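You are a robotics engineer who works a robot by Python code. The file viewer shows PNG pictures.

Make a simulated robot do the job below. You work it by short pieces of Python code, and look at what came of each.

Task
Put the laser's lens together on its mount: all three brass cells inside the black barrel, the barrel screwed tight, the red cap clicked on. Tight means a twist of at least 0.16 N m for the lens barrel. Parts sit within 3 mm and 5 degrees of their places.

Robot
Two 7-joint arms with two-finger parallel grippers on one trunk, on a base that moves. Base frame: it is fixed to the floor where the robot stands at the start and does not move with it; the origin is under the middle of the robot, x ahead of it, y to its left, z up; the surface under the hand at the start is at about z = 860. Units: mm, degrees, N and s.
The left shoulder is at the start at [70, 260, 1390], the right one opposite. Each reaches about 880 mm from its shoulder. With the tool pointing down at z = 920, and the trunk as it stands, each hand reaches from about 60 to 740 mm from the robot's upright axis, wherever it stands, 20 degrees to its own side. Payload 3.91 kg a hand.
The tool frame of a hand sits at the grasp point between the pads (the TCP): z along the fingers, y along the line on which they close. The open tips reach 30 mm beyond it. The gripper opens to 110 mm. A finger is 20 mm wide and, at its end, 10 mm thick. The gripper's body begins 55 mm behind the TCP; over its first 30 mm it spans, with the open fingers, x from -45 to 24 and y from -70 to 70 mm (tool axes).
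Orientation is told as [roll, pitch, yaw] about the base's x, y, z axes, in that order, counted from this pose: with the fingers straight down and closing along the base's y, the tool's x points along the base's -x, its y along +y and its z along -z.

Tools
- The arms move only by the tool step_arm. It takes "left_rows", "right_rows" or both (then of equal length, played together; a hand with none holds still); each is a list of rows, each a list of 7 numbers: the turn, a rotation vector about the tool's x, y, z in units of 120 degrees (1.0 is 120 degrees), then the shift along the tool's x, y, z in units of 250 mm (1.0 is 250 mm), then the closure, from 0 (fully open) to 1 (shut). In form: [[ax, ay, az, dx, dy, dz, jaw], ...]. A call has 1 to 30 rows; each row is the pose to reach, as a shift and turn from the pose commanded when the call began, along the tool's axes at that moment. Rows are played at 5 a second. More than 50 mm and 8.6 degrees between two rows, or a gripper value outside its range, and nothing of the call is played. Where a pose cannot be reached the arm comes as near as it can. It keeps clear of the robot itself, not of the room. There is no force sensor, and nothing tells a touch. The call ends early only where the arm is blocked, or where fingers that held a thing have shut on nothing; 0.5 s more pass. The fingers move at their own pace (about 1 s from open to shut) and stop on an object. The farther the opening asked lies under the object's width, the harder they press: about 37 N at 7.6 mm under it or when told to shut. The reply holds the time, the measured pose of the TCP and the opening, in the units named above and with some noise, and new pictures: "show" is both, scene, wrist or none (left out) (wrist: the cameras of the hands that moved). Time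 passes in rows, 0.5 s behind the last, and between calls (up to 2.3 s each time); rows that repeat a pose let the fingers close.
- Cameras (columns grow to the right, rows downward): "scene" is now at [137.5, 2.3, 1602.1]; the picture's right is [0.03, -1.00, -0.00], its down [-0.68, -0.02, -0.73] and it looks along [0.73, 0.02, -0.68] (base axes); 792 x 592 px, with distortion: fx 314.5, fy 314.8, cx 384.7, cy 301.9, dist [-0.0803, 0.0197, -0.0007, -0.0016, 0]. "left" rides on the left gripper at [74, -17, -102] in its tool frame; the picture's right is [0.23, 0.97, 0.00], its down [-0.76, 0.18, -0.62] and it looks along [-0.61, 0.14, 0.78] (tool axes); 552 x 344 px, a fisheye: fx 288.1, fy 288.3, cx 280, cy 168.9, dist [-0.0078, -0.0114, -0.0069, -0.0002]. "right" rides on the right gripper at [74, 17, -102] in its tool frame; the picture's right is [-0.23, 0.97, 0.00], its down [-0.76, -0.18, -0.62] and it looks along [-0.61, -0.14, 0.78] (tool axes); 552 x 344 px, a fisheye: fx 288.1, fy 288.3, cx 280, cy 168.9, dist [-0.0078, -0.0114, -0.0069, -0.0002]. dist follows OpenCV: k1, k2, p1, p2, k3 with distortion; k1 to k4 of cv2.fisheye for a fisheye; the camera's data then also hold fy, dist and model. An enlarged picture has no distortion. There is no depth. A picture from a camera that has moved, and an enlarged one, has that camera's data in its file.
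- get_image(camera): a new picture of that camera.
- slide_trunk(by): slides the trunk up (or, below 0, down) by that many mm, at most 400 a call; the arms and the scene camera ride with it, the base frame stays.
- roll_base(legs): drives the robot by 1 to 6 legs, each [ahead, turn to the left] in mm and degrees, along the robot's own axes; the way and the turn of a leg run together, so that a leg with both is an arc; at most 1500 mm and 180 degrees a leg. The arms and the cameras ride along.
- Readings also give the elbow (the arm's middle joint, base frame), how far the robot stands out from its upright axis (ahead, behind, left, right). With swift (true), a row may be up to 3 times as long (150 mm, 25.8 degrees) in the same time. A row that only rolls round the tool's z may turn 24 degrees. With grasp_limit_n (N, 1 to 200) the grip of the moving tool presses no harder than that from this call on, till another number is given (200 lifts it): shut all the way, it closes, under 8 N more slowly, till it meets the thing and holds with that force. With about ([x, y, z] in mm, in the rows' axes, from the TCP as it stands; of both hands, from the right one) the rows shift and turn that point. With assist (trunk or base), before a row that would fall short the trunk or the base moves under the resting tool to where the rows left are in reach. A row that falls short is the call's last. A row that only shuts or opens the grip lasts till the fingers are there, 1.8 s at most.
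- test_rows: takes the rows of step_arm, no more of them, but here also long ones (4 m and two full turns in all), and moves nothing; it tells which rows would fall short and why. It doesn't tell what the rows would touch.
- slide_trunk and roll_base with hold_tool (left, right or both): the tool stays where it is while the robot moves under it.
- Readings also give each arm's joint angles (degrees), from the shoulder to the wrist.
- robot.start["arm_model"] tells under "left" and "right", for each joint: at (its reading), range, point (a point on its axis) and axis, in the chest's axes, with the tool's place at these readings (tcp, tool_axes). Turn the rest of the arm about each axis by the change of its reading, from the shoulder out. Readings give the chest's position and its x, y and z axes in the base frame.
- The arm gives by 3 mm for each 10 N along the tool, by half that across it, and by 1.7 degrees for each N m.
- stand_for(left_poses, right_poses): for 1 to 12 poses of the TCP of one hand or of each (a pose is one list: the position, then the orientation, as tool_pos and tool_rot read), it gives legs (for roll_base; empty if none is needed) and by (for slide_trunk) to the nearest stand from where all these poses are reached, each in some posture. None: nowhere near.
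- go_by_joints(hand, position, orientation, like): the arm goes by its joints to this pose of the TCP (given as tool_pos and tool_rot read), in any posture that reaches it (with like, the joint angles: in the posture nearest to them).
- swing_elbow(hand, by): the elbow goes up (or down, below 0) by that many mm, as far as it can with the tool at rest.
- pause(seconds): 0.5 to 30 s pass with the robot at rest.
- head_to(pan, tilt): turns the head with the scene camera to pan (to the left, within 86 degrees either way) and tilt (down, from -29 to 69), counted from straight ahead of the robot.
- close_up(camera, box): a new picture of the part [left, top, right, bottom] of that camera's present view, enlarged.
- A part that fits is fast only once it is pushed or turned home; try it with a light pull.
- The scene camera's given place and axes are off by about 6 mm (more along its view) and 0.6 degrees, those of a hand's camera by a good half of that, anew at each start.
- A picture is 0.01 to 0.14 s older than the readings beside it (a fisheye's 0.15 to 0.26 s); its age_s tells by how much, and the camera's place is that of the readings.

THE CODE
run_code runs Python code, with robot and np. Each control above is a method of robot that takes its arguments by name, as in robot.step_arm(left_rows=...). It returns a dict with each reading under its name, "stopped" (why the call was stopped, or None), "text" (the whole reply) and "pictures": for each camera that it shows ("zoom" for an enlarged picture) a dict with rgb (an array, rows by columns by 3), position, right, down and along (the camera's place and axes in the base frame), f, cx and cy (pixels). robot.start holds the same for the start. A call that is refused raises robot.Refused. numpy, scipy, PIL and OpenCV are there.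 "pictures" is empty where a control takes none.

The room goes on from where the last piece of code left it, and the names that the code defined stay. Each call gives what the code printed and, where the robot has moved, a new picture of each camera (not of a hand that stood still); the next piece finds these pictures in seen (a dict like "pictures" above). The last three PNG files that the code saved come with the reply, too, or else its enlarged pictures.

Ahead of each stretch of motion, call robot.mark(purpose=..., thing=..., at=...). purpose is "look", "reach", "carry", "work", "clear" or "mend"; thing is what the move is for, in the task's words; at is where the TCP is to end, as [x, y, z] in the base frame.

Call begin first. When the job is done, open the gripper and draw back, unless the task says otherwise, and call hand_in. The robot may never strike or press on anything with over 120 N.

Request:
begin()

```text
The code runs in /workdir/runs/start0.
clock: 0.0
left_tool_pos: [579.7, 70.1, 1196.4]
left_tool_rot: [0.0, 0.1, -0.1]
left_grip_width: 109.9
left_joint angles: [110.3, 3.9, -113.8, 78.1, -72.3, 24.3, 163.8]
left_elbow: [429.8, 256.2, 1510.2]
right_tool_pos: [361.1, -384.7, 1215.5]
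right_tool_rot: [0.0, 0.0, 0.1]
right_grip_width: 110.2
right_joint angles: [-25.2, 142.1, 7.9, 137.2, -38.8, 13.4, 159.7]
right_elbow: [225.8, -488.7, 1649.2]
trunk travel left (down, up): [-900.0, 40.0]
robot x, y, heading: [1.0, -0.4, 0.0]
stands out: [626.0, 284.0, 332.0, 569.0]
chest position: [0.2, -0.5, 1390.0]
chest axes: [[1.0, 0.0, -0.0002], [0.0, 1.0, 0.0002], [0.0002, -0.0002, 1.0]]
head pan, tilt: [1.7, 42.9]
at 0 s; pictures: scene, right, left
```

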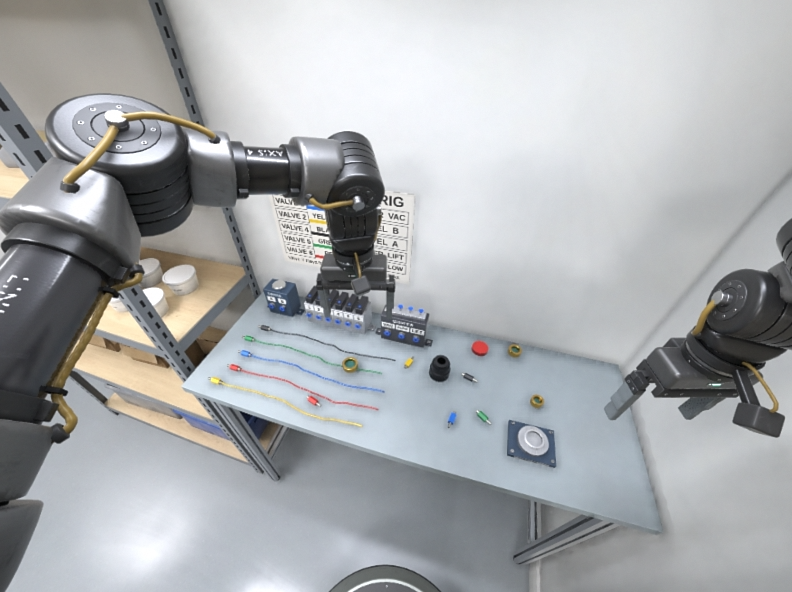

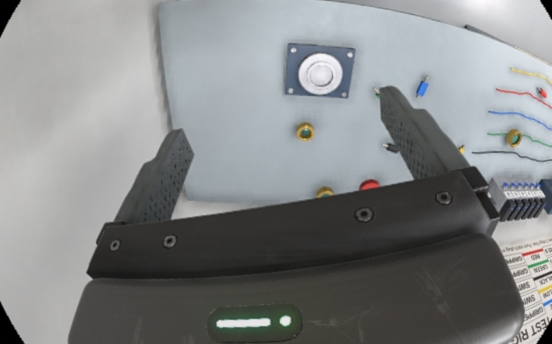

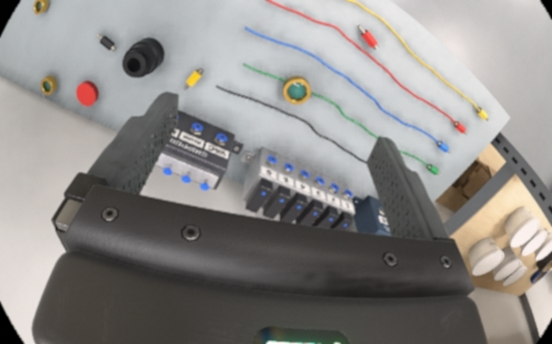

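```python
from PIL import Image
import cv2
print(robot.start.keys())
for k,v in robot.start['pictures'].items():
    print(k,{a:(b if a!='rgb' else b.shape) for a,b in v.items()})
print(robot.start['arm_model'])
Z={}
Z['mount']=robot.close_up(camera='scene',box=[480,380,590,475])['pictures']['zoom']
Z['barrel']=robot.close_up(camera='scene',box=[415,325,535,415])['pictures']['zoom']
Z['cell']=robot.close_up(camera='scene',box=[300,325,420,415])['pictures']['zoom']
for k,v in Z.items():
    print(k,{a:(b if a!='rgb' else b.shape) for a,b in v.items()})
```

```text
dict_keys(['stopped', 'text', 'clock', 'left_tool_pos', 'left_tool_rot', 'left_grip_width', 'left_joint angles', 'left_elbow', 'right_tool_pos', 'right_tool_rot', 'right_grip_width', 'right_joint angles', 'right_elbow', 'trunk travel left (down, up)', 'robot x, y, heading', 'stands out', 'chest position', 'chest axes', 'head pan, tilt', 'pictures', 'arm_model'])
scene {'position': array([ 137.5,    2.3, 1602.1]), 'right': array([ 3.000e-02, -9.996e-01, -2.000e-04]), 'down': array([-0.6802, -0.0203, -0.7328]), 'along': array([ 0.7324,  0.0221, -0.6805]), 'f': 314.5, 'cx': 384.7, 'cy': 301.9, 'fy': 314.8, 'dist': array([-0.0803,  0.0197, -0.0007, -0.0016,  0.    ]), 'model': 'radial', 'age_s': 0.042, 'rgb': (592, 792, 3)}
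right {'position': array([ 286. , -366.8, 1316.2]), 'right': array([2.278e-01, 9.737e-01, 7.000e-04]), 'down': array([ 0.7599, -0.1783,  0.625 ]), 'along': array([ 0.6087, -0.1418, -0.7806]), 'f': 288.1, 'cx': 280.0, 'cy': 168.9, 'fy': 288.3, 'dist': array([-0.0078, -0.0114, -0.0069, -0.0002]), 'model': 'fisheye', 'age_s': 0.191, 'rgb': (344, 552, 3)}
left {'position': array([ 504.9,   52.8, 1299.2]), 'right': array([-0.2269,  0.9739, -0.    ]), 'down': array([0.7612, 0.1773, 0.6238]), 'along': array([ 0.6075,  0.1416, -0.7816]), 'f': 288.1, 'cx': 280.0, 'cy': 168.9, 'fy': 288.3, 'dist': array([-0.0078, -0.0114, -0.0069, -0.0002]), 'model': 'fisheye', 'age_s': 0.184, 'rgb': (344, 552, 3)}
{'left': {'at': [110.26, 3.86, -113.78, 78.11, -72.27, 24.34, 163.81], 'range': [[-66.0, 170.0], [-23.0, 147.0], [-147.0, 147.0], [2.0, 144.0], [-84.0, 84.0], [-115.0, 115.0], [-172.0, 172.0]], 'point': [[69.8, 188.0, 0.1], [69.8, 260.4, 0.0], [176.0, 268.0, 39.3], [430.0, 257.5, 119.8], [546.8, 61.3, 68.1], [577.4, 70.2, -2.6], [577.4, 70.2, -57.6]], 'axis': [[0.0, -1.0, 0.0002], [-0.3465, 0.0001, 0.9381], [-0.9359, -0.0673, -0.3457], [0.2916, 0.4022, -0.8679], [-0.8752, -0.254, -0.4118], [-0.2789, 0.9603, 0.0004], [0.0005, -0.0002, 1.0]], 'slides': [False, False, False, False, False, False, False], 'tcp': [577.3, 70.3, -192.6], 'tool_axes': [[-1.0, -0.0001, 0.0005], [-0.0001, 1.0, 0.0002], [-0.0005, 0.0002, -1.0]]}, 'right': {'at': [-25.15, 142.08, 7.88, 137.18, -38.78, 13.45, 159.65], 'range': [[-66.0, 170.0], [-23.0, 147.0], [-147.0, 147.0], [2.0, 144.0], [-84.0, 84.0], [-115.0, 115.0], [-172.0, 172.0]], 'point': [[69.8, -187.6, 0.1], [69.8, -259.9, 0.1], [107.8, -329.7, 81.2], [225.5, -489.1, 259.7], [343.8, -377.9, 91.0], [360.7, -384.2, 15.6], [360.8, -384.2, -39.4]], 'axis': [[0.0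, -1.0, 0.0002], [-0.9053, 0.0001, 0.4249], [0.3352, -0.6144, 0.7143], [0.1345, 0.7816, 0.6092], [0.9118, -0.3383, 0.2327], [0.3479, 0.9375, 0.0], [0.0002, 0.0, -1.0]], 'slides': [False, False, False, False, False, False, False], 'tcp': [360.8, -384.2, -174.4], 'tool_axes': [[-1.0, 0.0002, -0.0002], [0.0002, 1.0, 0.0], [0.0002, 0.0, -1.0]]}}
mount {'position': array([ 137.5,    2.3, 1602.1]), 'right': array([ 3.000e-02, -9.996e-01, -2.000e-04]), 'down': array([-0.6802, -0.0203, -0.7328]), 'along': array([ 0.7324,  0.0221, -0.6805]), 'f': 1775.3, 'cx': -491.7, 'cy': -447.0, 'age_s': 0.042, 'rgb': (588, 792, 3)}
barrel {'position': array([ 137.5,    2.3, 1602.1]), 'right': array([ 3.000e-02, -9.996e-01, -2.000e-04]), 'down': array([-0.6802, -0.0203, -0.7328]), 'along': array([ 0.7324,  0.0221, -0.6805]), 'f': 1977.5, 'cx': -187.4, 'cy': -145.4, 'age_s': 0.042, 'rgb': (588, 792, 3)}
cell {'position': array([ 137.5,    2.3, 1602.1]), 'right': array([ 3.000e-02, -9.996e-01, -2.000e-04]), 'down': array([-0.6802, -0.0203, -0.7328]), 'along': array([ 0.7324,  0.0221, -0.6805]), 'f': 2014.8, 'cx': 556.5, 'cy': -148.2, 'age_s': 0.042, 'rgb': (588, 792, 3)}
at 0 s; pictures: 002_zoom.png, 003_zoom.png, 004_zoom.png
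```

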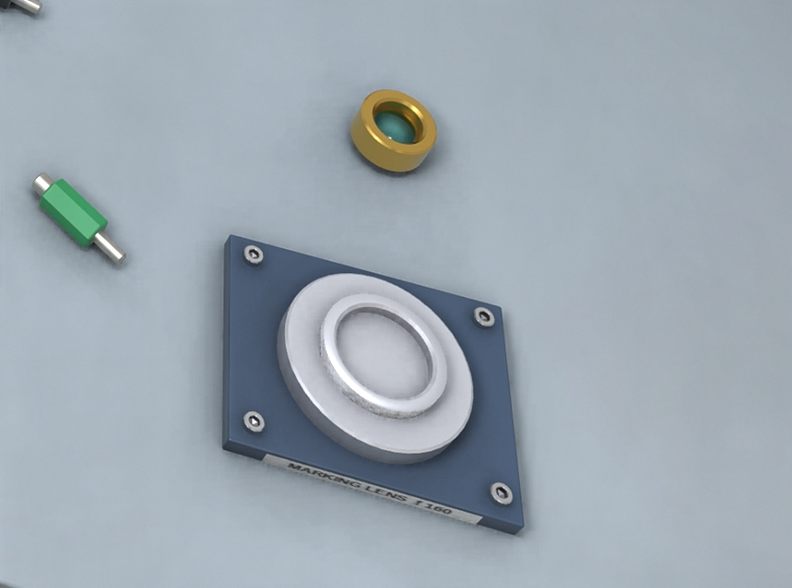

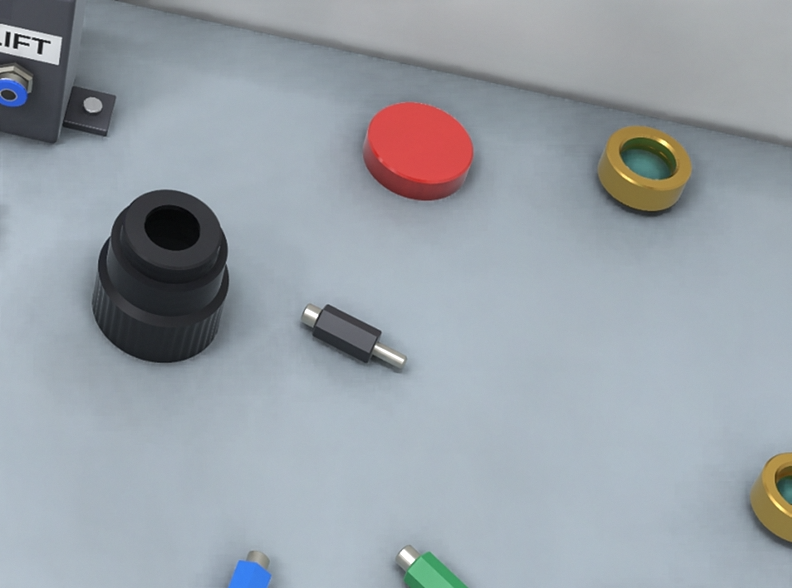

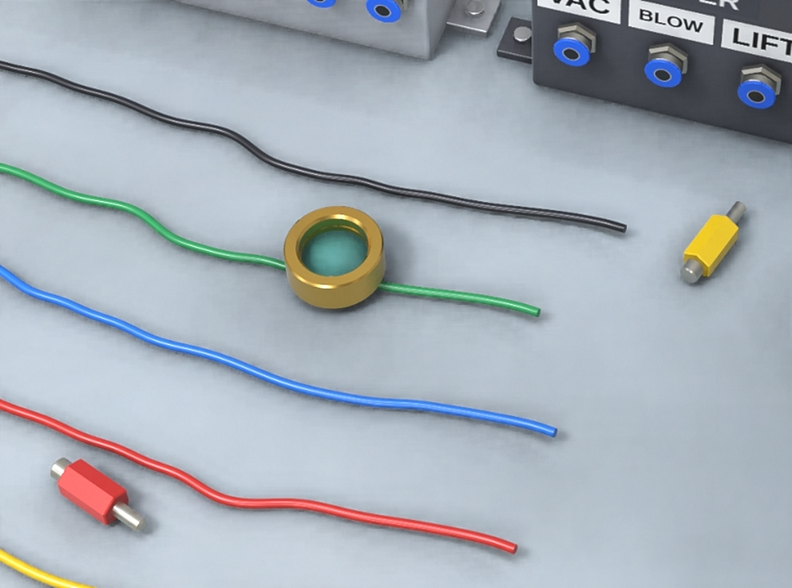

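```python
def cu(cam,c,h,name=None):
    r=robot.close_up(camera=cam,box=[c[0]-h*4/3,c[1]-h,c[0]+h*4/3,c[1]+h])
    return r['pictures']['zoom']
def montage(ps,fn,cols=2,sc=1.0):
    ims=[p['rgb'] if isinstance(p,dict) else p for p in ps]
    H=max(i.shape[0] for i in ims);W=max(i.shape[1] for i in ims)
    rows=(len(ims)+cols-1)//cols
    M=np.zeros((rows*H,cols*W,3),np.uint8)
    for k,i in enumerate(ims):
        M[(k//cols)*H:(k//cols)*H+i.shape[0],(k%cols)*W:(k%cols)*W+i.shape[1]]=i
    if sc!=1: M=cv2.resize(M,None,fx=sc,fy=sc,interpolation=cv2.INTER_AREA)
    Image.fromarray(M).save(fn)
S={}
S['A']=cu('scene',(350,365),20)
S['B']=cu('scene',(515,350),20)
S['C']=cu('scene',(537,401),20)
S['cap']=cu('scene',(480,348),20)
S['barrel']=cu('scene',(440,368),22)
S['mount']=cu('scene',(531,443),30)
montage([S[k] for k in ['A','B','C','cap']],'m1.png')
montage([S[k] for k in ['barrel','mount']],'m2.png')
for k,v in S.items(): print(k,v['f'],v['cx'],v['cy'],v['rgb'].shape)
```

```text
A 4415.0 886.4 -596.7 (588, 792, 3)
B 4415.0 -1470.4 -396.1 (588, 792, 3)
C 4275.6 -1742.4 -1096.1 (588, 792, 3)
cap 4415.0 -960.1 -362.2 (588, 792, 3)
barrel 4094.6 -332.7 -574.7 (588, 792, 3)
mount 2766.9 -946.7 -997.6 (588, 792, 3)
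at 0 s; pictures: m1.png, m2.png
```

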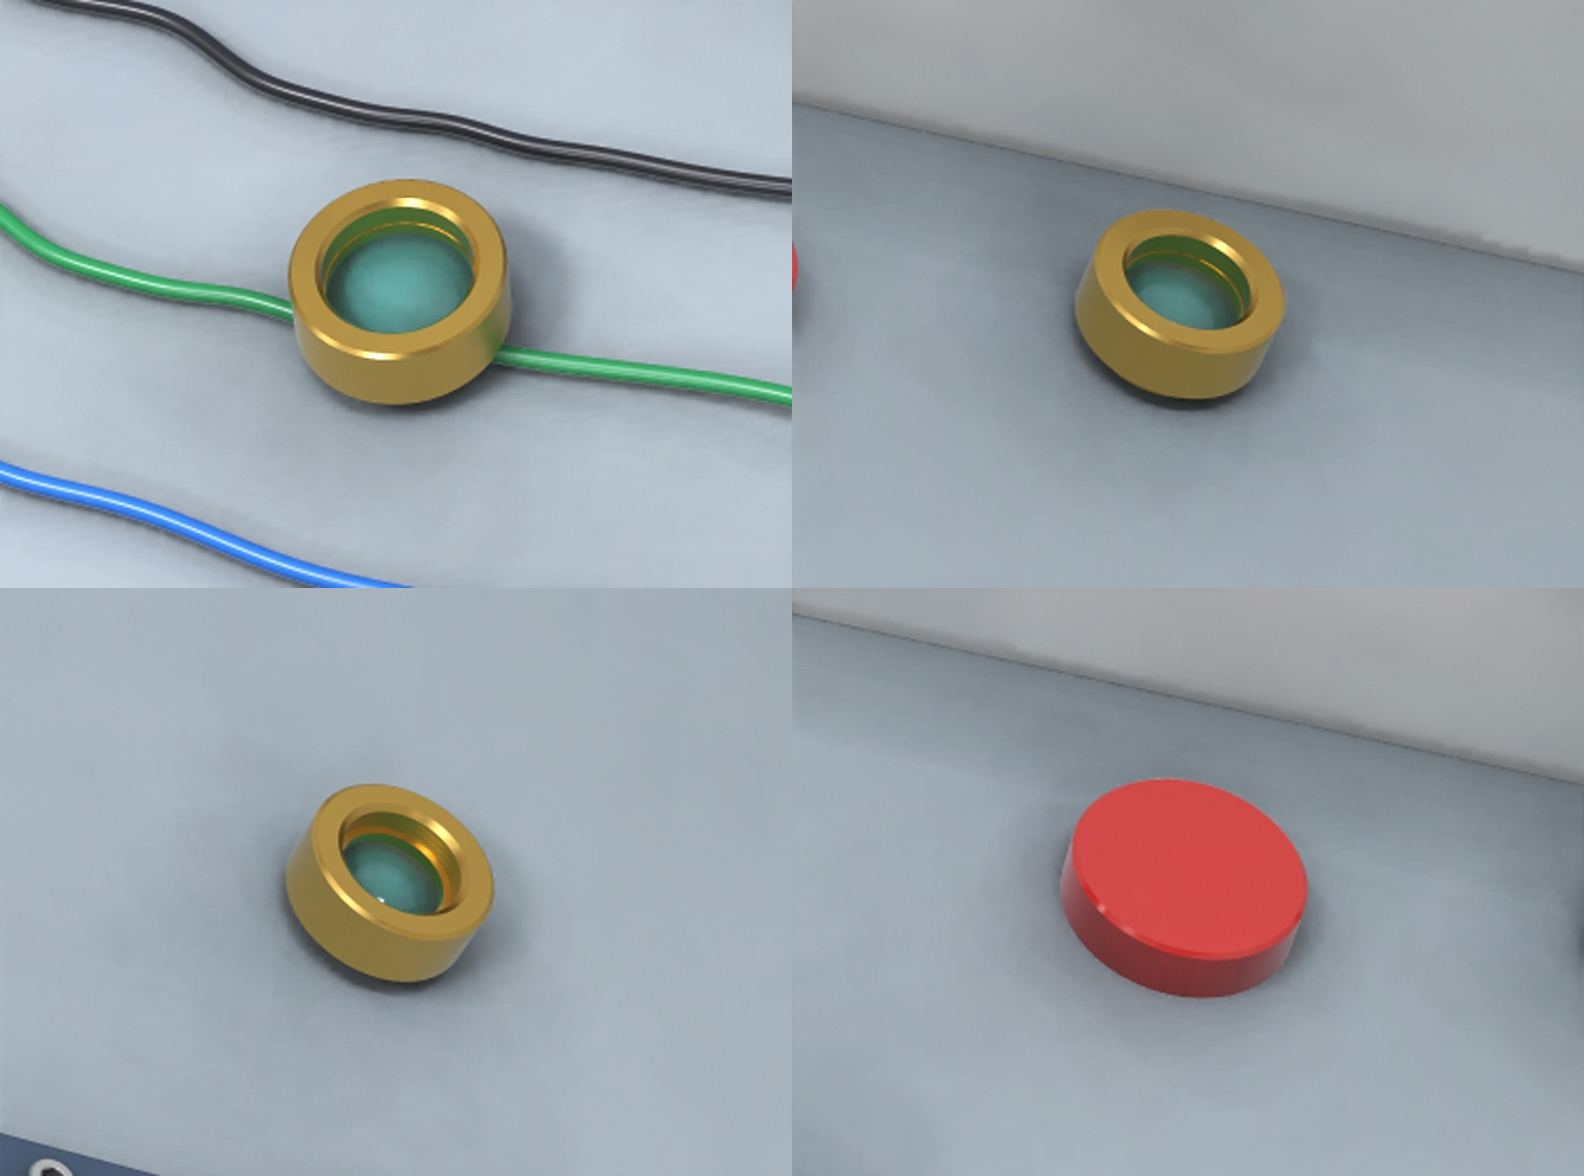

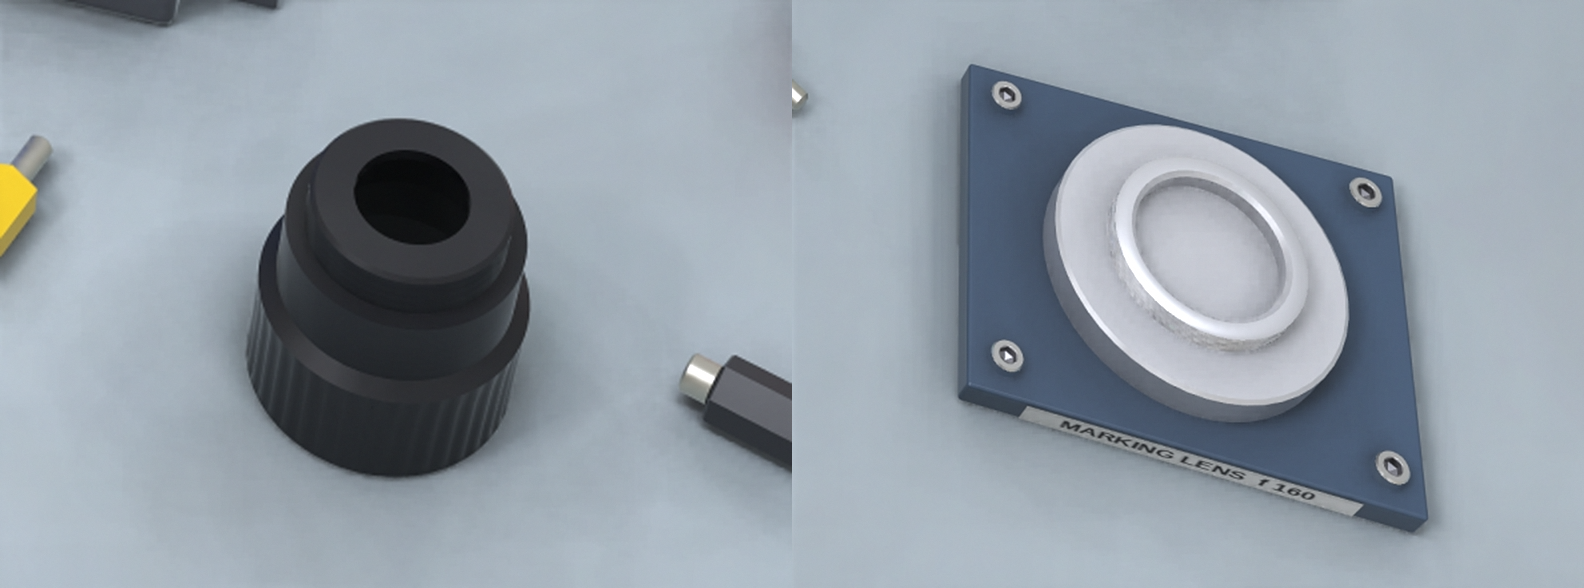

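```python
L0={};R0={}
L0['A']=cu('left',(297,90),26)
L0['B']=cu('left',(49,85),22)
L0['cap']=cu('left',(87,93),22)
L0['barrel']=cu('left',(143,57),30)
R0['C']=cu('right',(305,132),22)
R0['mount']=cu('right',(320,70),36)
R0['A']=cu('right',(514,138),22)
montage([L0[k] for k in ['A','B','cap','barrel']],'m1.png')
montage([R0[k] for k in ['C','mount','A']],'m2.png')
for D in (L0,R0):
  for k,v in D.items(): print(k,v['f'],v['cx'],v['cy'],v['rgb'].shape,v['position'],v['along'])
```

```text
A 2059.2 146.4 864.4 (552, 552, 3) [ 504.9   52.8 1299.2] [ 0.6075  0.1416 -0.7816]
B 954.7 1383.1 684.6 (552, 552, 3) [ 504.9   52.8 1299.2] [ 0.6075  0.1416 -0.7816]
cap 1371.3 1444.8 740.7 (552, 552, 3) [ 504.9   52.8 1299.2] [ 0.6075  0.1416 -0.7816]
barrel 1263.8 1008.0 872.2 (552, 552, 3) [ 504.9   52.8 1299.2] [ 0.6075  0.1416 -0.7816]
C 2059.2 92.1 545.1 (552, 552, 3) [ 286.  -366.8 1316.2] [ 0.6087 -0.1418 -0.7806]
mount 1478.1 44.2 828.5 (552, 552, 3) [ 286.  -366.8 1316.2] [ 0.6087 -0.1418 -0.7806]
A 1084.8 -944.8 446.5 (552, 552, 3) [ 286.  -366.8 1316.2] [ 0.6087 -0.1418 -0.7806]
at 0 s; pictures: m1.png, m2.png
```

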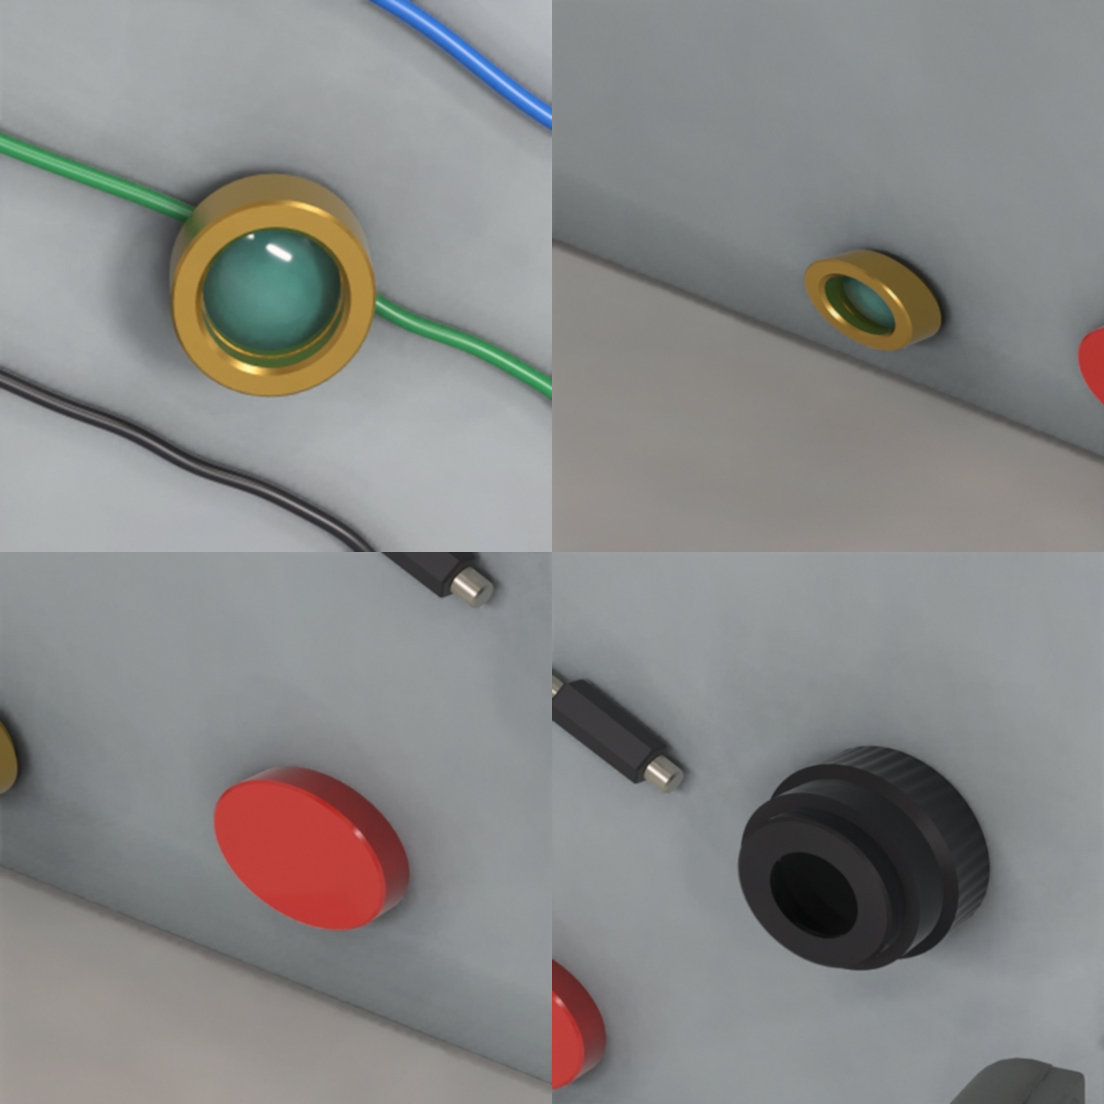

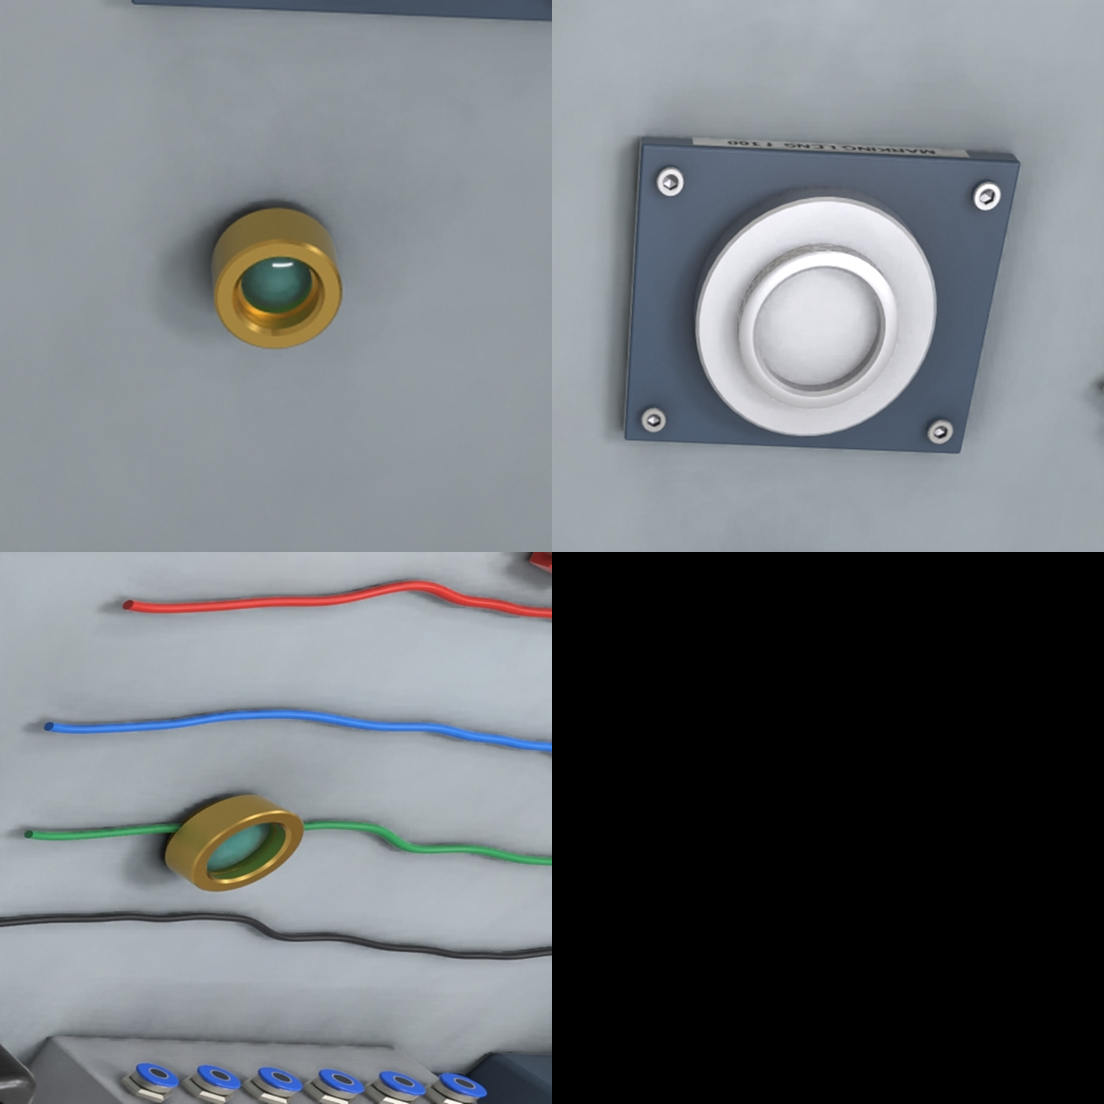

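```python
from scipy.spatial.transform import Rotation as Rot
from scipy.optimize import least_squares
np.set_printoptions(precision=2,suppress=True,linewidth=160)
def ray(p,u,v):
    x=(u-p['cx'])/p['f'];y=(v-p['cy'])/p.get('fy',p['f'])
    if 'dist' in p and p.get('dist') is not None:
        pt=np.array([[[x,y]]],float)
        if p['model']=='fisheye': x,y=cv2.fisheye.undistortPoints(pt,np.eye(3),np.array(p['dist'],float))[0,0]
        else: x,y=cv2.undistortPoints(pt,np.eye(3),np.array(p['dist'],float))[0,0]
    d=p['right']*x+p['down']*y+p['along'];return np.array(p['position'],float),d/np.linalg.norm(d)
def proj(p,P):
    P=np.atleast_2d(np.array(P,float))-p['position']
    C=np.stack([P@p['right'],P@p['down'],P@p['along']],1)
    if 'dist' in p and p.get('dist') is not None:
        K=np.array([[p['f'],0,p['cx']],[0,p['fy'],p['cy']],[0,0,1.]])
        if p['model']=='fisheye': return cv2.fisheye.projectPoints(C[None],np.zeros(3),np.zeros(3),K,np.array(p['dist'],float))[0][0]
        return cv2.projectPoints(C,np.zeros(3),np.zeros(3),K,np.array(p['dist'],float))[0][:,0]
    return np.stack([p['cx']+p['f']*C[:,0]/C[:,2],p['cy']+p['f']*C[:,1]/C[:,2]],1)
def onz(p,u,v,z):
    o,d=ray(p,u,v);return o+d*(z-o[2])/d[2]
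def tri(obs):
    A=np.zeros((3,3));b=np.zeros(3);rs=[ray(*o) for o in obs]
    for o,d in rs:
        M=np.eye(3)-np.outer(d,d);A+=M;b+=M@o
    P=np.linalg.solve(A,b)
    return P,[round(float(np.linalg.norm(np.cross(P-o,d))),2) for o,d in rs]
print('A',tri([(S['A'],399,268),(L0['A'],273,299),(R0['A'],247,298)]), tri([(L0['A'],273,299),(R0['A'],247,298)]))
print('B',tri([(S['B'],396,281),(L0['B'],307,304)]))
print('C',tri([(S['C'],402,272),(R0['C'],278,294)]))
print('cap',tri([(S['cap'],398,280),(L0['cap'],301,302)]))
print('barrel',tri([(S['barrel'],412,197),(L0['barrel'],262,343)]))
print('mount',tri([(S['mount'],418,246),(R0['mount'],267,329)]))
for a,b in [((1006-792,95),(939-552,432)),((1365-792,191),(653-552,420)),((1392-792,467),(670-552,182)),((1007-792,355),(986-552,196))]:
    print('screw',tri([(S['mount'],*a),(R0['mount'],*b)]))
sc=robot.start['pictures']['scene']
for uv in [(183,387),(661,532),(619,366),(263,291),(430,323)]: print(uv,onz(sc,*uv,860))
```

```text
A (array([672.65, 119.63, 871.35]), [6.16, 4.79, 2.1]) (array([675.64, 122.02, 871.82]), [1.79, 1.79])
B (array([ 736.28, -374.64,  866.51]), [3.67, 3.67])
C (array([ 559.1 , -383.12,  877.13]), [1.62, 1.62])
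cap (array([ 752.42, -274.08,  853.98]), [3.53, 3.53])
barrel (array([ 666.25, -140.96,  895.74]), [2.87, 2.87])
mount (array([ 452.39, -338.6 ,  885.17]), [1.39, 1.39])
screw (array([ 500.11, -304.64,  868.21]), [1.94, 1.94])
screw (array([ 475.76, -392.74,  868.4 ]), [1.5, 1.5])
screw (array([ 406.51, -373.55,  868.34]), [1.72, 1.72])
screw (array([ 430.75, -285.44,  868.68]), [1.91, 1.91])
(183, 387) [574.6  571.64 860.  ]
(661, 532) [ 266.08 -556.8   860.  ]
(619, 366) [ 678.12 -675.39  860.  ]
(263, 291) [981.08 470.9  860.  ]
(430, 323) [ 840.17 -123.44  860.  ]
at 0 s; pictures: none, as the robot has not moved
```

```python
from scipy.ndimage import map_coordinates, gaussian_filter
def circ(c,r,n=180,a0=0,a1=360,R=None):
    t=np.radians(np.linspace(a0,a1,n));P=np.stack([r*np.cos(t),r*np.sin(t),0*t],1)
    if R is not None: P=P@R.T
    return P+np.array(c,float)
def draw(p,curves,sc=1,gain=1.0,gamma=1.0):
    im=p['rgb'].astype(float)/255
    im=(np.clip(im*gain,0,1)**gamma*255).astype(np.uint8)
    im=cv2.resize(im,None,fx=sc,fy=sc,interpolation=cv2.INTER_CUBIC)
    cols=[(255,0,0),(0,255,0),(0,80,255),(255,0,255),(0,255,255),(255,255,0)]
    for k,c in enumerate(curves):
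        uv=(proj(p,c)+0.5)*sc-0.5
        for u,v in uv:
            if -10<u<im.shape[1]+10 and -10<v<im.shape[0]+10:
                cv2.circle(im,(int(round(u*16)),int(round(v*16))),12,cols[k%6],-1,cv2.LINE_AA,4)
    return im
def rect(p,c,z,half,ppm=10):
    # top-down view of plane z; picture up = +x, left = +y
    n=int(2*half*ppm);g=(np.arange(n)-n/2+0.5)/ppm
    X,Y=np.meshgrid(c[0]-g,c[1]-g,indexing='ij')
    uv=proj(p,np.stack([X.ravel(),Y.ravel(),np.full(X.size,z)],1)).reshape(n,n,2).astype(np.float32)
    return cv2.remap(p['rgb'],uv[...,0],uv[...,1],cv2.INTER_CUBIC)
ims=[]
for k,uv,z in [('A',(399,268),880),('B',(396,281),880),('C',(402,272),880),('cap',(398,280),872),('barrel',(412,197),915),('mount',(418,246),888)]:
    c=onz(S[k],*uv,z);print(k,c)
    im=rect(S[k],c,z,30,8).copy()
    for g in range(0,481,40):
        cv2.line(im,(g,236),(g,244),(255,255,255),1);cv2.line(im,(236,g),(244,g),(255,255,255),1)
    ims.append(im)
montage(ims,'m1.png',3)
w1=robot.close_up(camera='scene',box=[570,320,700,420])['pictures']['zoom']
w2=robot.close_up(camera='scene',box=[220,240,350,340])['pictures']['zoom']
montage([w1,w2],'m2.png')
f1=cu('right',(165,170),60);f2=cu('right',(420,130),60);f3=cu('right',(200,190),40)
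montage([f1,f2,f3],'m3.png',3)
```

```text
A [659.68 114.89 880.  ]
B [ 721.   -365.22  880.  ]
C [ 555.57 -381.    880.  ]
cap [ 733.6  -265.14  872.  ]
barrel [ 649.2  -134.95  915.  ]
mount [ 449.65 -337.12  888.  ]
at 0 s; pictures: m1.png, m2.png, m3.png
```

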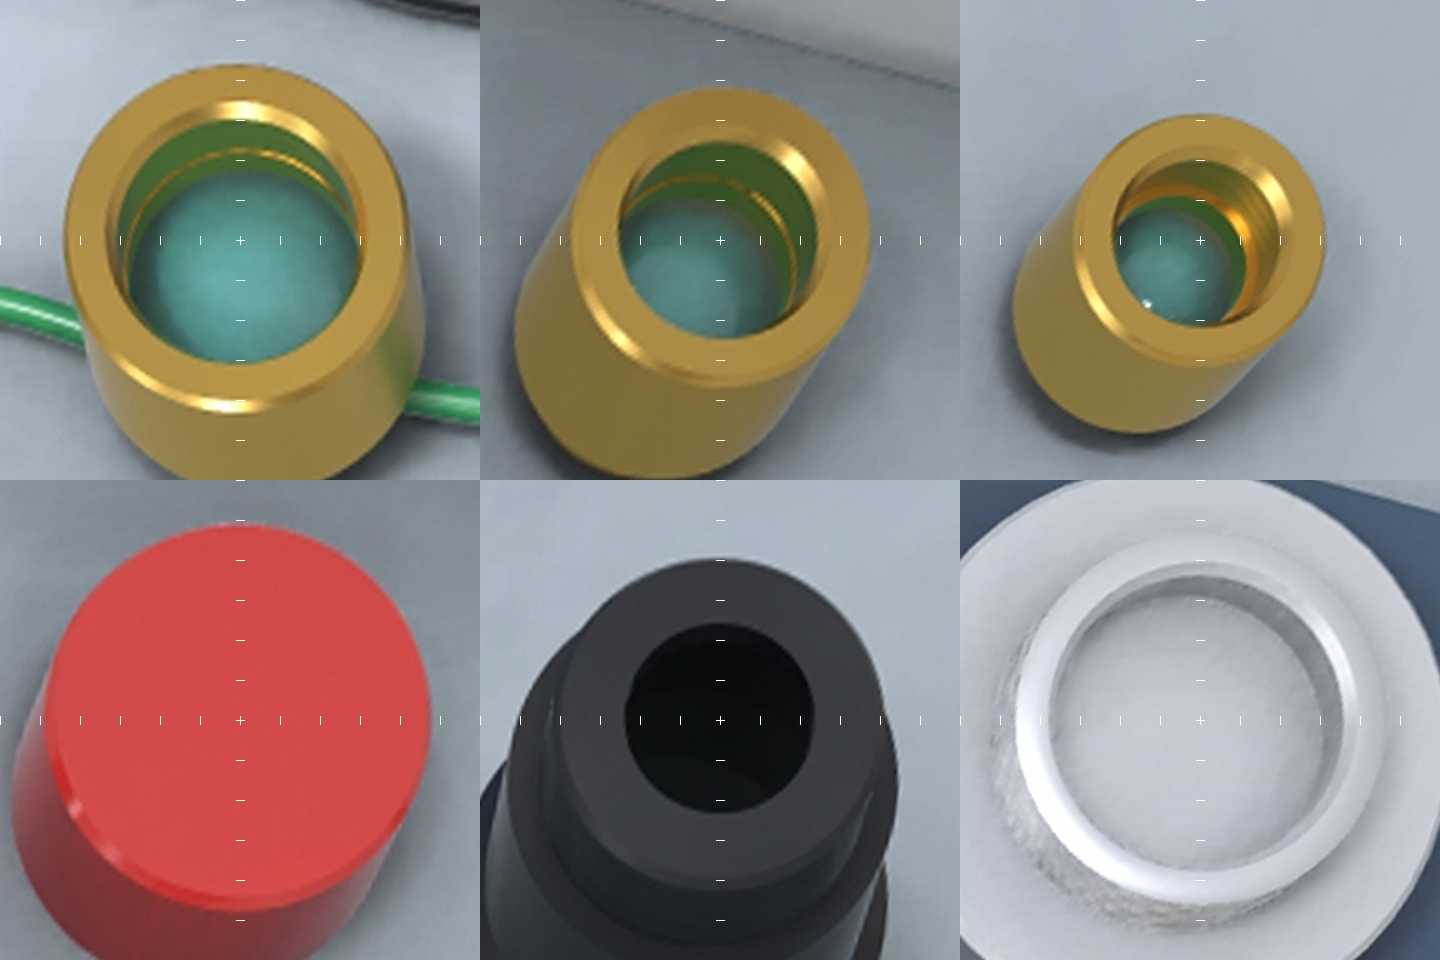

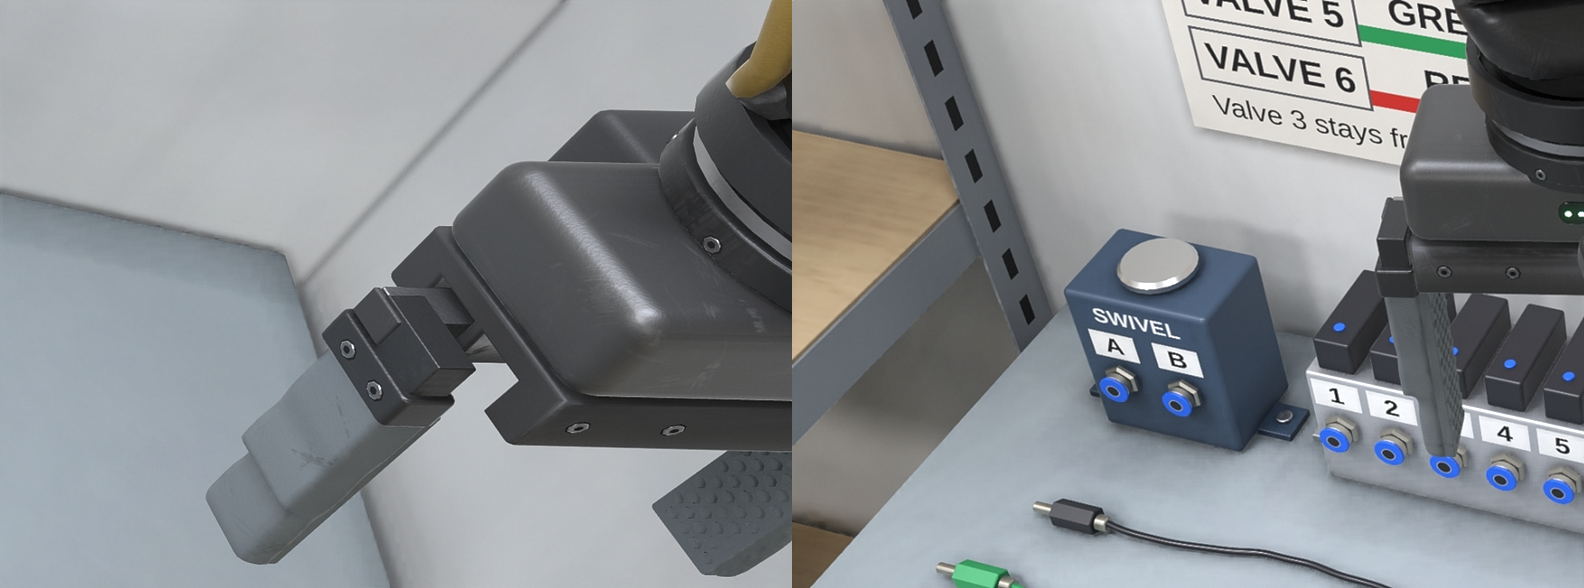

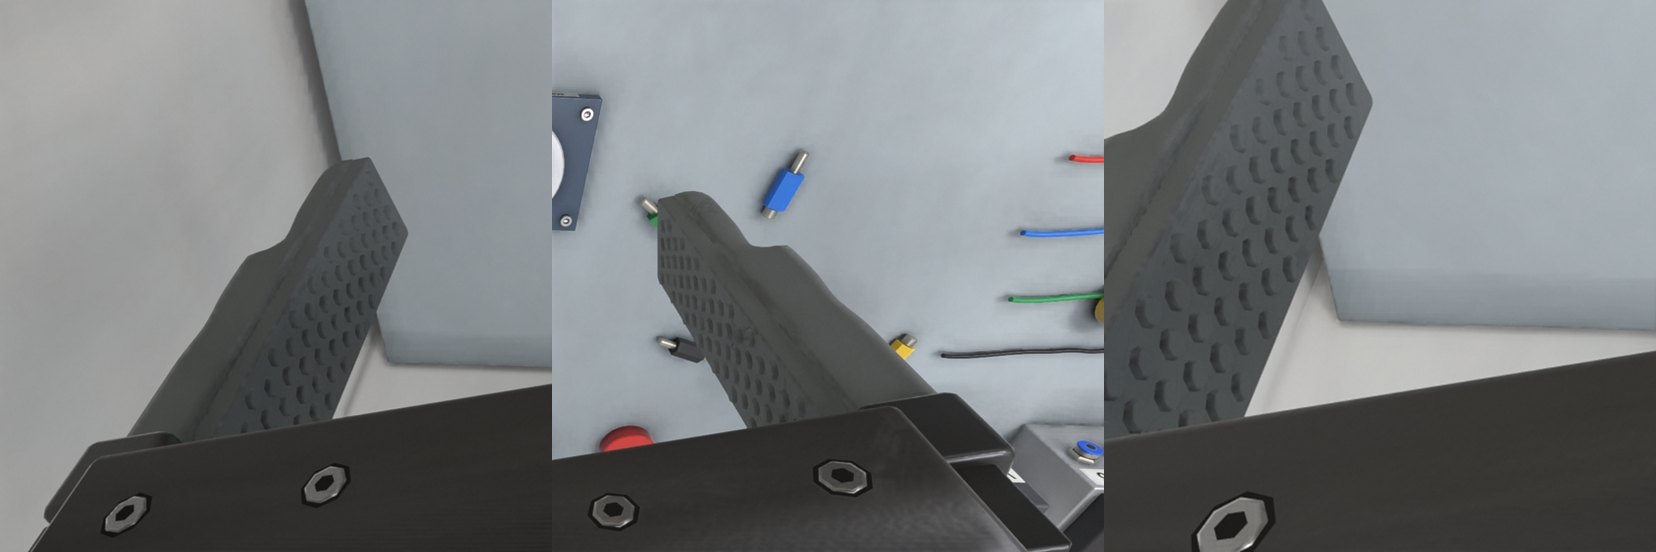

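```python
p1=robot.close_up(camera='scene',box=[360,180,440,300])['pictures']['zoom']
p2=robot.close_up(camera='right',box=[470,230,552,344])['pictures']['zoom']
p3=robot.close_up(camera='scene',box=[630,250,792,440])['pictures']['zoom']
p4=robot.close_up(camera='scene',box=[280,120,430,330])['pictures']['zoom']
montage([p1,p2],'m1.png');montage([p3,p4],'m2.png')
for p in (p1,p2,p3,p4): print(p['rgb'].shape,p['f'])
```

```text
(588, 792, 3) 1520.1
(552, 552, 3) 292.4
(588, 792, 3) 889.6
(588, 792, 3) 856.2
at 0 s; pictures: m1.png, m2.png
```

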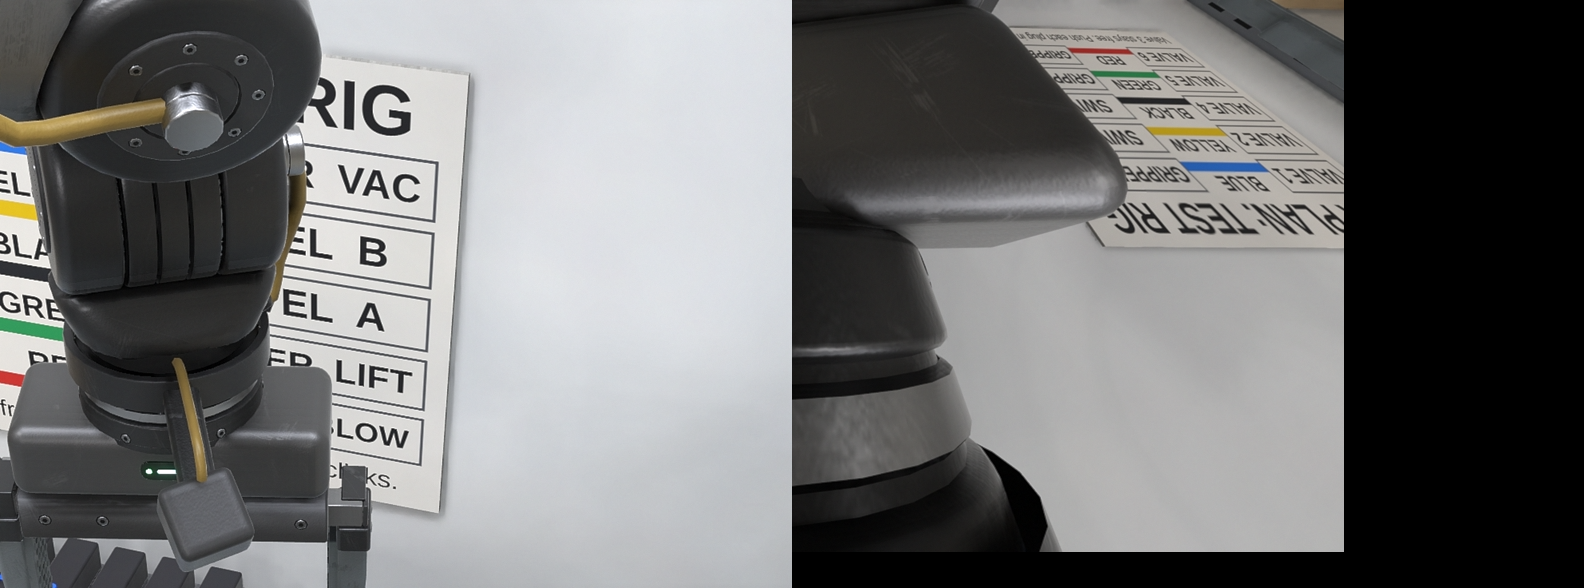

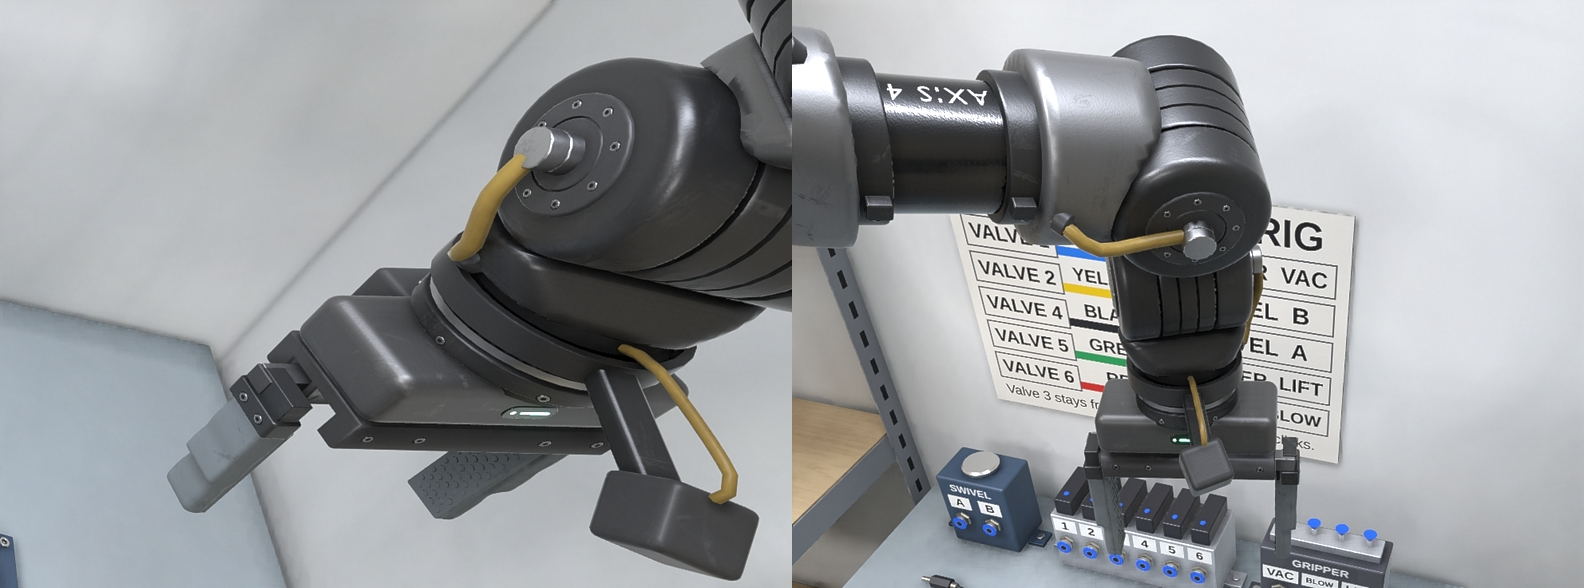

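```python
R_DOWN=np.diag([-1.,1.,-1.])
def rpy2R(rpy): return Rot.from_euler('xyz',rpy,degrees=True).as_matrix()@R_DOWN
def R2rpy(R): return Rot.from_matrix(R@R_DOWN).as_euler('xyz',degrees=True)
def corr(p,e):
    # e: shift (mm) and turn (deg) in the camera's own axes
    M=np.stack([p['right'],p['down'],p['along']],1)
    q=dict(p);q['position']=np.array(p['position'])+M@e[:3]
    M2=M@Rot.from_rotvec(np.radians(e[3:6])).as_matrix()
    q['right'],q['down'],q['along']=M2.T
    return q
pts={
'A':[('s',S['A'],399,268),('l',L0['A'],273,299),('r',R0['A'],247,298)],
'B':[('s',S['B'],396,281),('l',L0['B'],307,304)],
'C':[('s',S['C'],402,272),('r',R0['C'],278,294)],
'cap':[('s',S['cap'],398,280),('l',L0['cap'],301,302)],
'barrel':[('s',S['barrel'],412,197),('l',L0['barrel'],262,343)],
'mount':[('s',S['mount'],418,246),('r',R0['mount'],267,329)],
's1':[('s',S['mount'],214,95),('r',R0['mount'],387,432)],
's2':[('s',S['mount'],573,191),('r',R0['mount'],101,420)],
's3':[('s',S['mount'],600,467),('r',R0['mount'],118,182)],
's4':[('s',S['mount'],215,355),('r',R0['mount'],434,196)],
'pc':[('s',p1,468,73),('r',p2,312,246)],
'pr':[('s',p4,289,385),('r',p2,339,51)],
'pg':[('s',p4,284,355),('r',p2,366,75)],
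'pk':[('s',p4,278,324),('r',p2,396,102)],
'py':[('s',p4,272,288),('r',p2,430,132)],
'hr':[('s',Z['cell'],516,548.5),('r',R0['A'],128,53)],
'hb':[('s',Z['cell'],556,432),('r',R0['A'],49,174.5)],
'hg':[('s',Z['cell'],539,312),('r',R0['A'],29,282)],
'hk':[('s',Z['cell'],626,228.5),('r',f2,391,355)],
'tc':[('s',w1,285,252),('r',f3,234,320)],
}
def ba0(pts):
    names=list(pts);P0=np.array([tri([o[1:] for o in pts[n]])[0] for n in names])
    sig={'s':np.array([3.5,3.5,6,.35,.35,.35]),'l':np.array([2,2,3,.2,.2,.2]),'r':np.array([2,2,3,.2,.2,.2])}
    def res(x):
        E={'s':x[:6],'l':x[6:12],'r':x[12:18]};P=x[18:].reshape(-1,3);r=[E[k]/sig[k] for k in E]
        for n,Pn in zip(names,P):
            for c,p,u,v in pts[n]:
                r.append((proj(corr(p,E[c]),Pn)[0]-[u,v])/(1.5+p['f']*0.0004))
        z=dict(zip(names,P[:,2]))
        r.append([(z['A']-z['B'])/1,(z['A']-z['C'])/1]+[(z['s1']-z[k])/.3 for k in('s2','s3','s4')]+[(z[k]-2-z['tc'])/.7 for k in ('hr','hb','hg','hk')])
        return np.concatenate(r)
    s=least_squares(res,np.r_[np.zeros(18),P0.ravel()])
    C=np.sqrt(np.diag(np.linalg.inv(s.jac.T@s.jac)))
    print(s.cost,s.x[:18].reshape(3,6),C[:18].reshape(3,6),sep='\n')
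    for n,P,c in zip(names,s.x[18:].reshape(-1,3),C[18:].reshape(-1,3)): print(n,P,c)
    return s.x[:18].reshape(3,6),dict(zip(names,s.x[18:].reshape(-1,3)))
E0,P0=ba0(pts)
zt=P0['tc'][2]
for p,uv in [(S['B'],(0,103)),(S['B'],(791,273)),(S['cap'],(0,25)),(w1,(285,252))]: print(onz(corr(p,E0[0]),*uv,zt))
```

```text
6.104130377021297
[[-2.66 -3.91 -2.18  0.29  0.1   0.28]
 [-0.41 -1.94  0.4   0.12 -0.02 -0.04]
 [-0.02  0.64  0.45 -0.13  0.05 -0.05]]
[[2.62 2.76 3.1  0.19 0.17 0.13]
 [1.76 1.74 2.39 0.19 0.17 0.15]
 [1.91 1.68 2.2  0.17 0.15 0.13]]
A [672.92 119.08 875.87] [3.13 2.58 4.24]
B [ 732.27 -368.64  875.95] [3.64 2.72 4.28]
C [ 563.97 -383.41  875.87] [2.67 2.43 4.23]
cap [ 745.54 -267.07  867.91] [3.88 2.55 4.69]
barrel [ 657.95 -134.27  915.2 ] [3.11 2.   4.23]
mount [ 456.62 -338.46  883.45] [2.28 2.09 4.3 ]
s1 [ 504.81 -304.33  866.61] [2.4  1.98 4.14]
s2 [ 480.1  -393.03  866.62] [2.35 2.38 4.15]
s3 [ 410.3  -373.59  866.61] [2.12 2.24 4.15]
s4 [ 435.05 -284.93  866.61] [2.14 1.88 4.15]
pc [ 870.76  -48.71 1286.98] [4.87 2.24 2.5 ]
pr [ 950.56  244.63 1049.54] [6.95 4.68 4.49]
pg [ 948.63  243.22 1091.34] [6.76 4.58 4.08]
pk [ 947.74  242.81 1131.74] [6.61 4.5  3.74]
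py [ 949.95  243.24 1172.31] [6.51 4.44 3.44]
hr [539.35  33.11 862.19] [2.56 2.26 4.3 ]
hb [591.47  18.81 862.3 ] [2.82 2.22 4.32]
hg [650.15  27.79 862.31] [3.16 2.3  4.33]
hk [695.8  -10.12 862.33] [3.49 2.21 4.34]
tc [ 688.73 -679.46  860.24] [3.89 4.72 4.3 ]
[ 793.33 -303.13  860.24]
[ 749.1  -461.66  860.24]
[ 824.37 -194.41  860.24]
[ 689.65 -679.1   860.24]
at 0 s; pictures: none, as the robot has not moved
```

```python
AM=robot.start['arm_model']
def fk(q,side='right',full=False):
    m=AM[side];T=np.eye(4);pts=[]
    for i in range(7):
        a=np.array(m['axis'][i]);a=a/np.linalg.norm(a);p=np.array(m['point'][i])
        pts.append(T[:3,:3]@p+T[:3,3])
        R=Rot.from_rotvec(a*np.radians(q[i]-m['at'][i])).as_matrix();Ti=np.eye(4);Ti[:3,:3]=R;Ti[:3,3]=p-R@p;T=T@Ti
    P=T[:3,:3]@np.array(m['tcp'])+T[:3,3];R=T[:3,:3]@np.array(m['tool_axes']).T
    return (P,R,np.array(pts)) if full else (P,R)
def ik(P,R,q0,side='right',w=0.02):
    rg=np.array(AM[side]['range'])
    def res(q):
        p,r=fk(q,side);return np.r_[p-P,np.degrees(Rot.from_matrix(r@R.T).as_rotvec())*3,w*(q-q0)]
    s=least_squares(res,np.clip(q0,rg[:,0]+.1,rg[:,1]-.1),bounds=(rg[:,0],rg[:,1]))
    return s.x,np.linalg.norm(s.fun[:6])
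def ori(yaw,tilt=0): # tilt>0: fingers point away from the camera's side
    return rpy2R([0,-tilt,yaw])
print(ori(-15,20))
poses={'A':[673,119,896,0,0,15],'B':[725,-367,896,0,-20,-15.5],'C':[564,-383,896,0,0,0],'cap':[740,-265,893,0,-15,-15.5],'barrel':[658,-134,905,0,0,0],'mount':[457,-338,915,0,0,0],'mountH':[457,-338,1040,0,-15,0]}
for k,v in poses.items(): print(k,robot.stand_for(right_poses=[v])['text'])
print(robot.stand_for(right_poses=list(poses.values()))['text'])
print('left A',robot.stand_for(left_poses=[poses['A'],[457,-338,915,0,0,-50]])['text'])
# gripper box measure
pR=np.array(robot.start['right_tool_pos']);
for uv in [(600,110),(548,160),(505,163),(455,228),(435,226),(392,272),(205,495),(245,557)]:
    o,d=ray(corr(w1,E0[0]),*uv)
    print(uv,[ (R_DOWN@(o+d*(pR[1]+y-o[1])/d[1]-pR)).round(0) for y in (25,35,60,65,70)])
```

```text
[[-0.91  0.26  0.33]
 [ 0.24  0.97 -0.09]
 [-0.34 -0.   -0.94]]
A legs: [[0.0, 45.0], [212.1, 0.0], [0.0, -45.0]]
by: -100.0
B legs: [[150.0, 0.0]]
by: 0.0
C legs: []
by: -100.0
cap legs: [[150.0, 0.0]]
by: -100.0
barrel legs: [[150.0, 0.0]]
by: 0.0
mount legs: []
by: 0.0
mountH legs: []
by: 0.0
legs: [[0.0, 45.0], [212.1, 0.0], [0.0, -45.0]]
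by: -100.0
left A legs: [[0.0, -45.0], [212.1, 0.0], [0.0, 30.0]]
by: 0.0
(600, 110) [array([-37.,  25., -96.]), array([ -30.,   35., -104.]), array([ -12.,   60., -125.]), array([  -8.,   65., -129.]), array([  -5.,   70., -133.])]
(548, 160) [array([-37.,  25., -78.]), array([-30.,  35., -86.]), array([ -12.,   60., -108.]), array([  -9.,   65., -112.]), array([  -5.,   70., -116.])]
(505, 163) [array([-44.,  25., -68.]), array([-37.,  35., -77.]), array([-18.,  60., -99.]), array([ -15.,   65., -103.]), array([ -11.,   70., -108.])]
(455, 228) [array([-42.,  25., -45.]), array([-34.,  35., -54.]), array([-16.,  60., -78.]), array([-13.,  65., -83.]), array([ -9.,  70., -88.])]
(435, 226) [array([-46.,  25., -40.]), array([-38.,  35., -50.]), array([-20.,  60., -74.]), array([-16.,  65., -79.]), array([-12.,  70., -84.])]
(392, 272) [array([-45.,  25., -20.]), array([-38.,  35., -31.]), array([-20.,  60., -56.]), array([-16.,  65., -61.]), array([-12.,  70., -66.])]
(205, 495) [array([-39.,  25.,  88.]), array([-32.,  35.,  75.]), array([-14.,  60.,  42.]), array([-10.,  65.,  35.]), array([-7., 70., 29.])]
(245, 557) [array([-18.,  25.,  85.]), array([-11.,  35.,  72.]), array([ 5., 60., 40.]), array([ 9., 65., 33.]), array([12., 70., 27.])]
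at 0 s; pictures: scene
```

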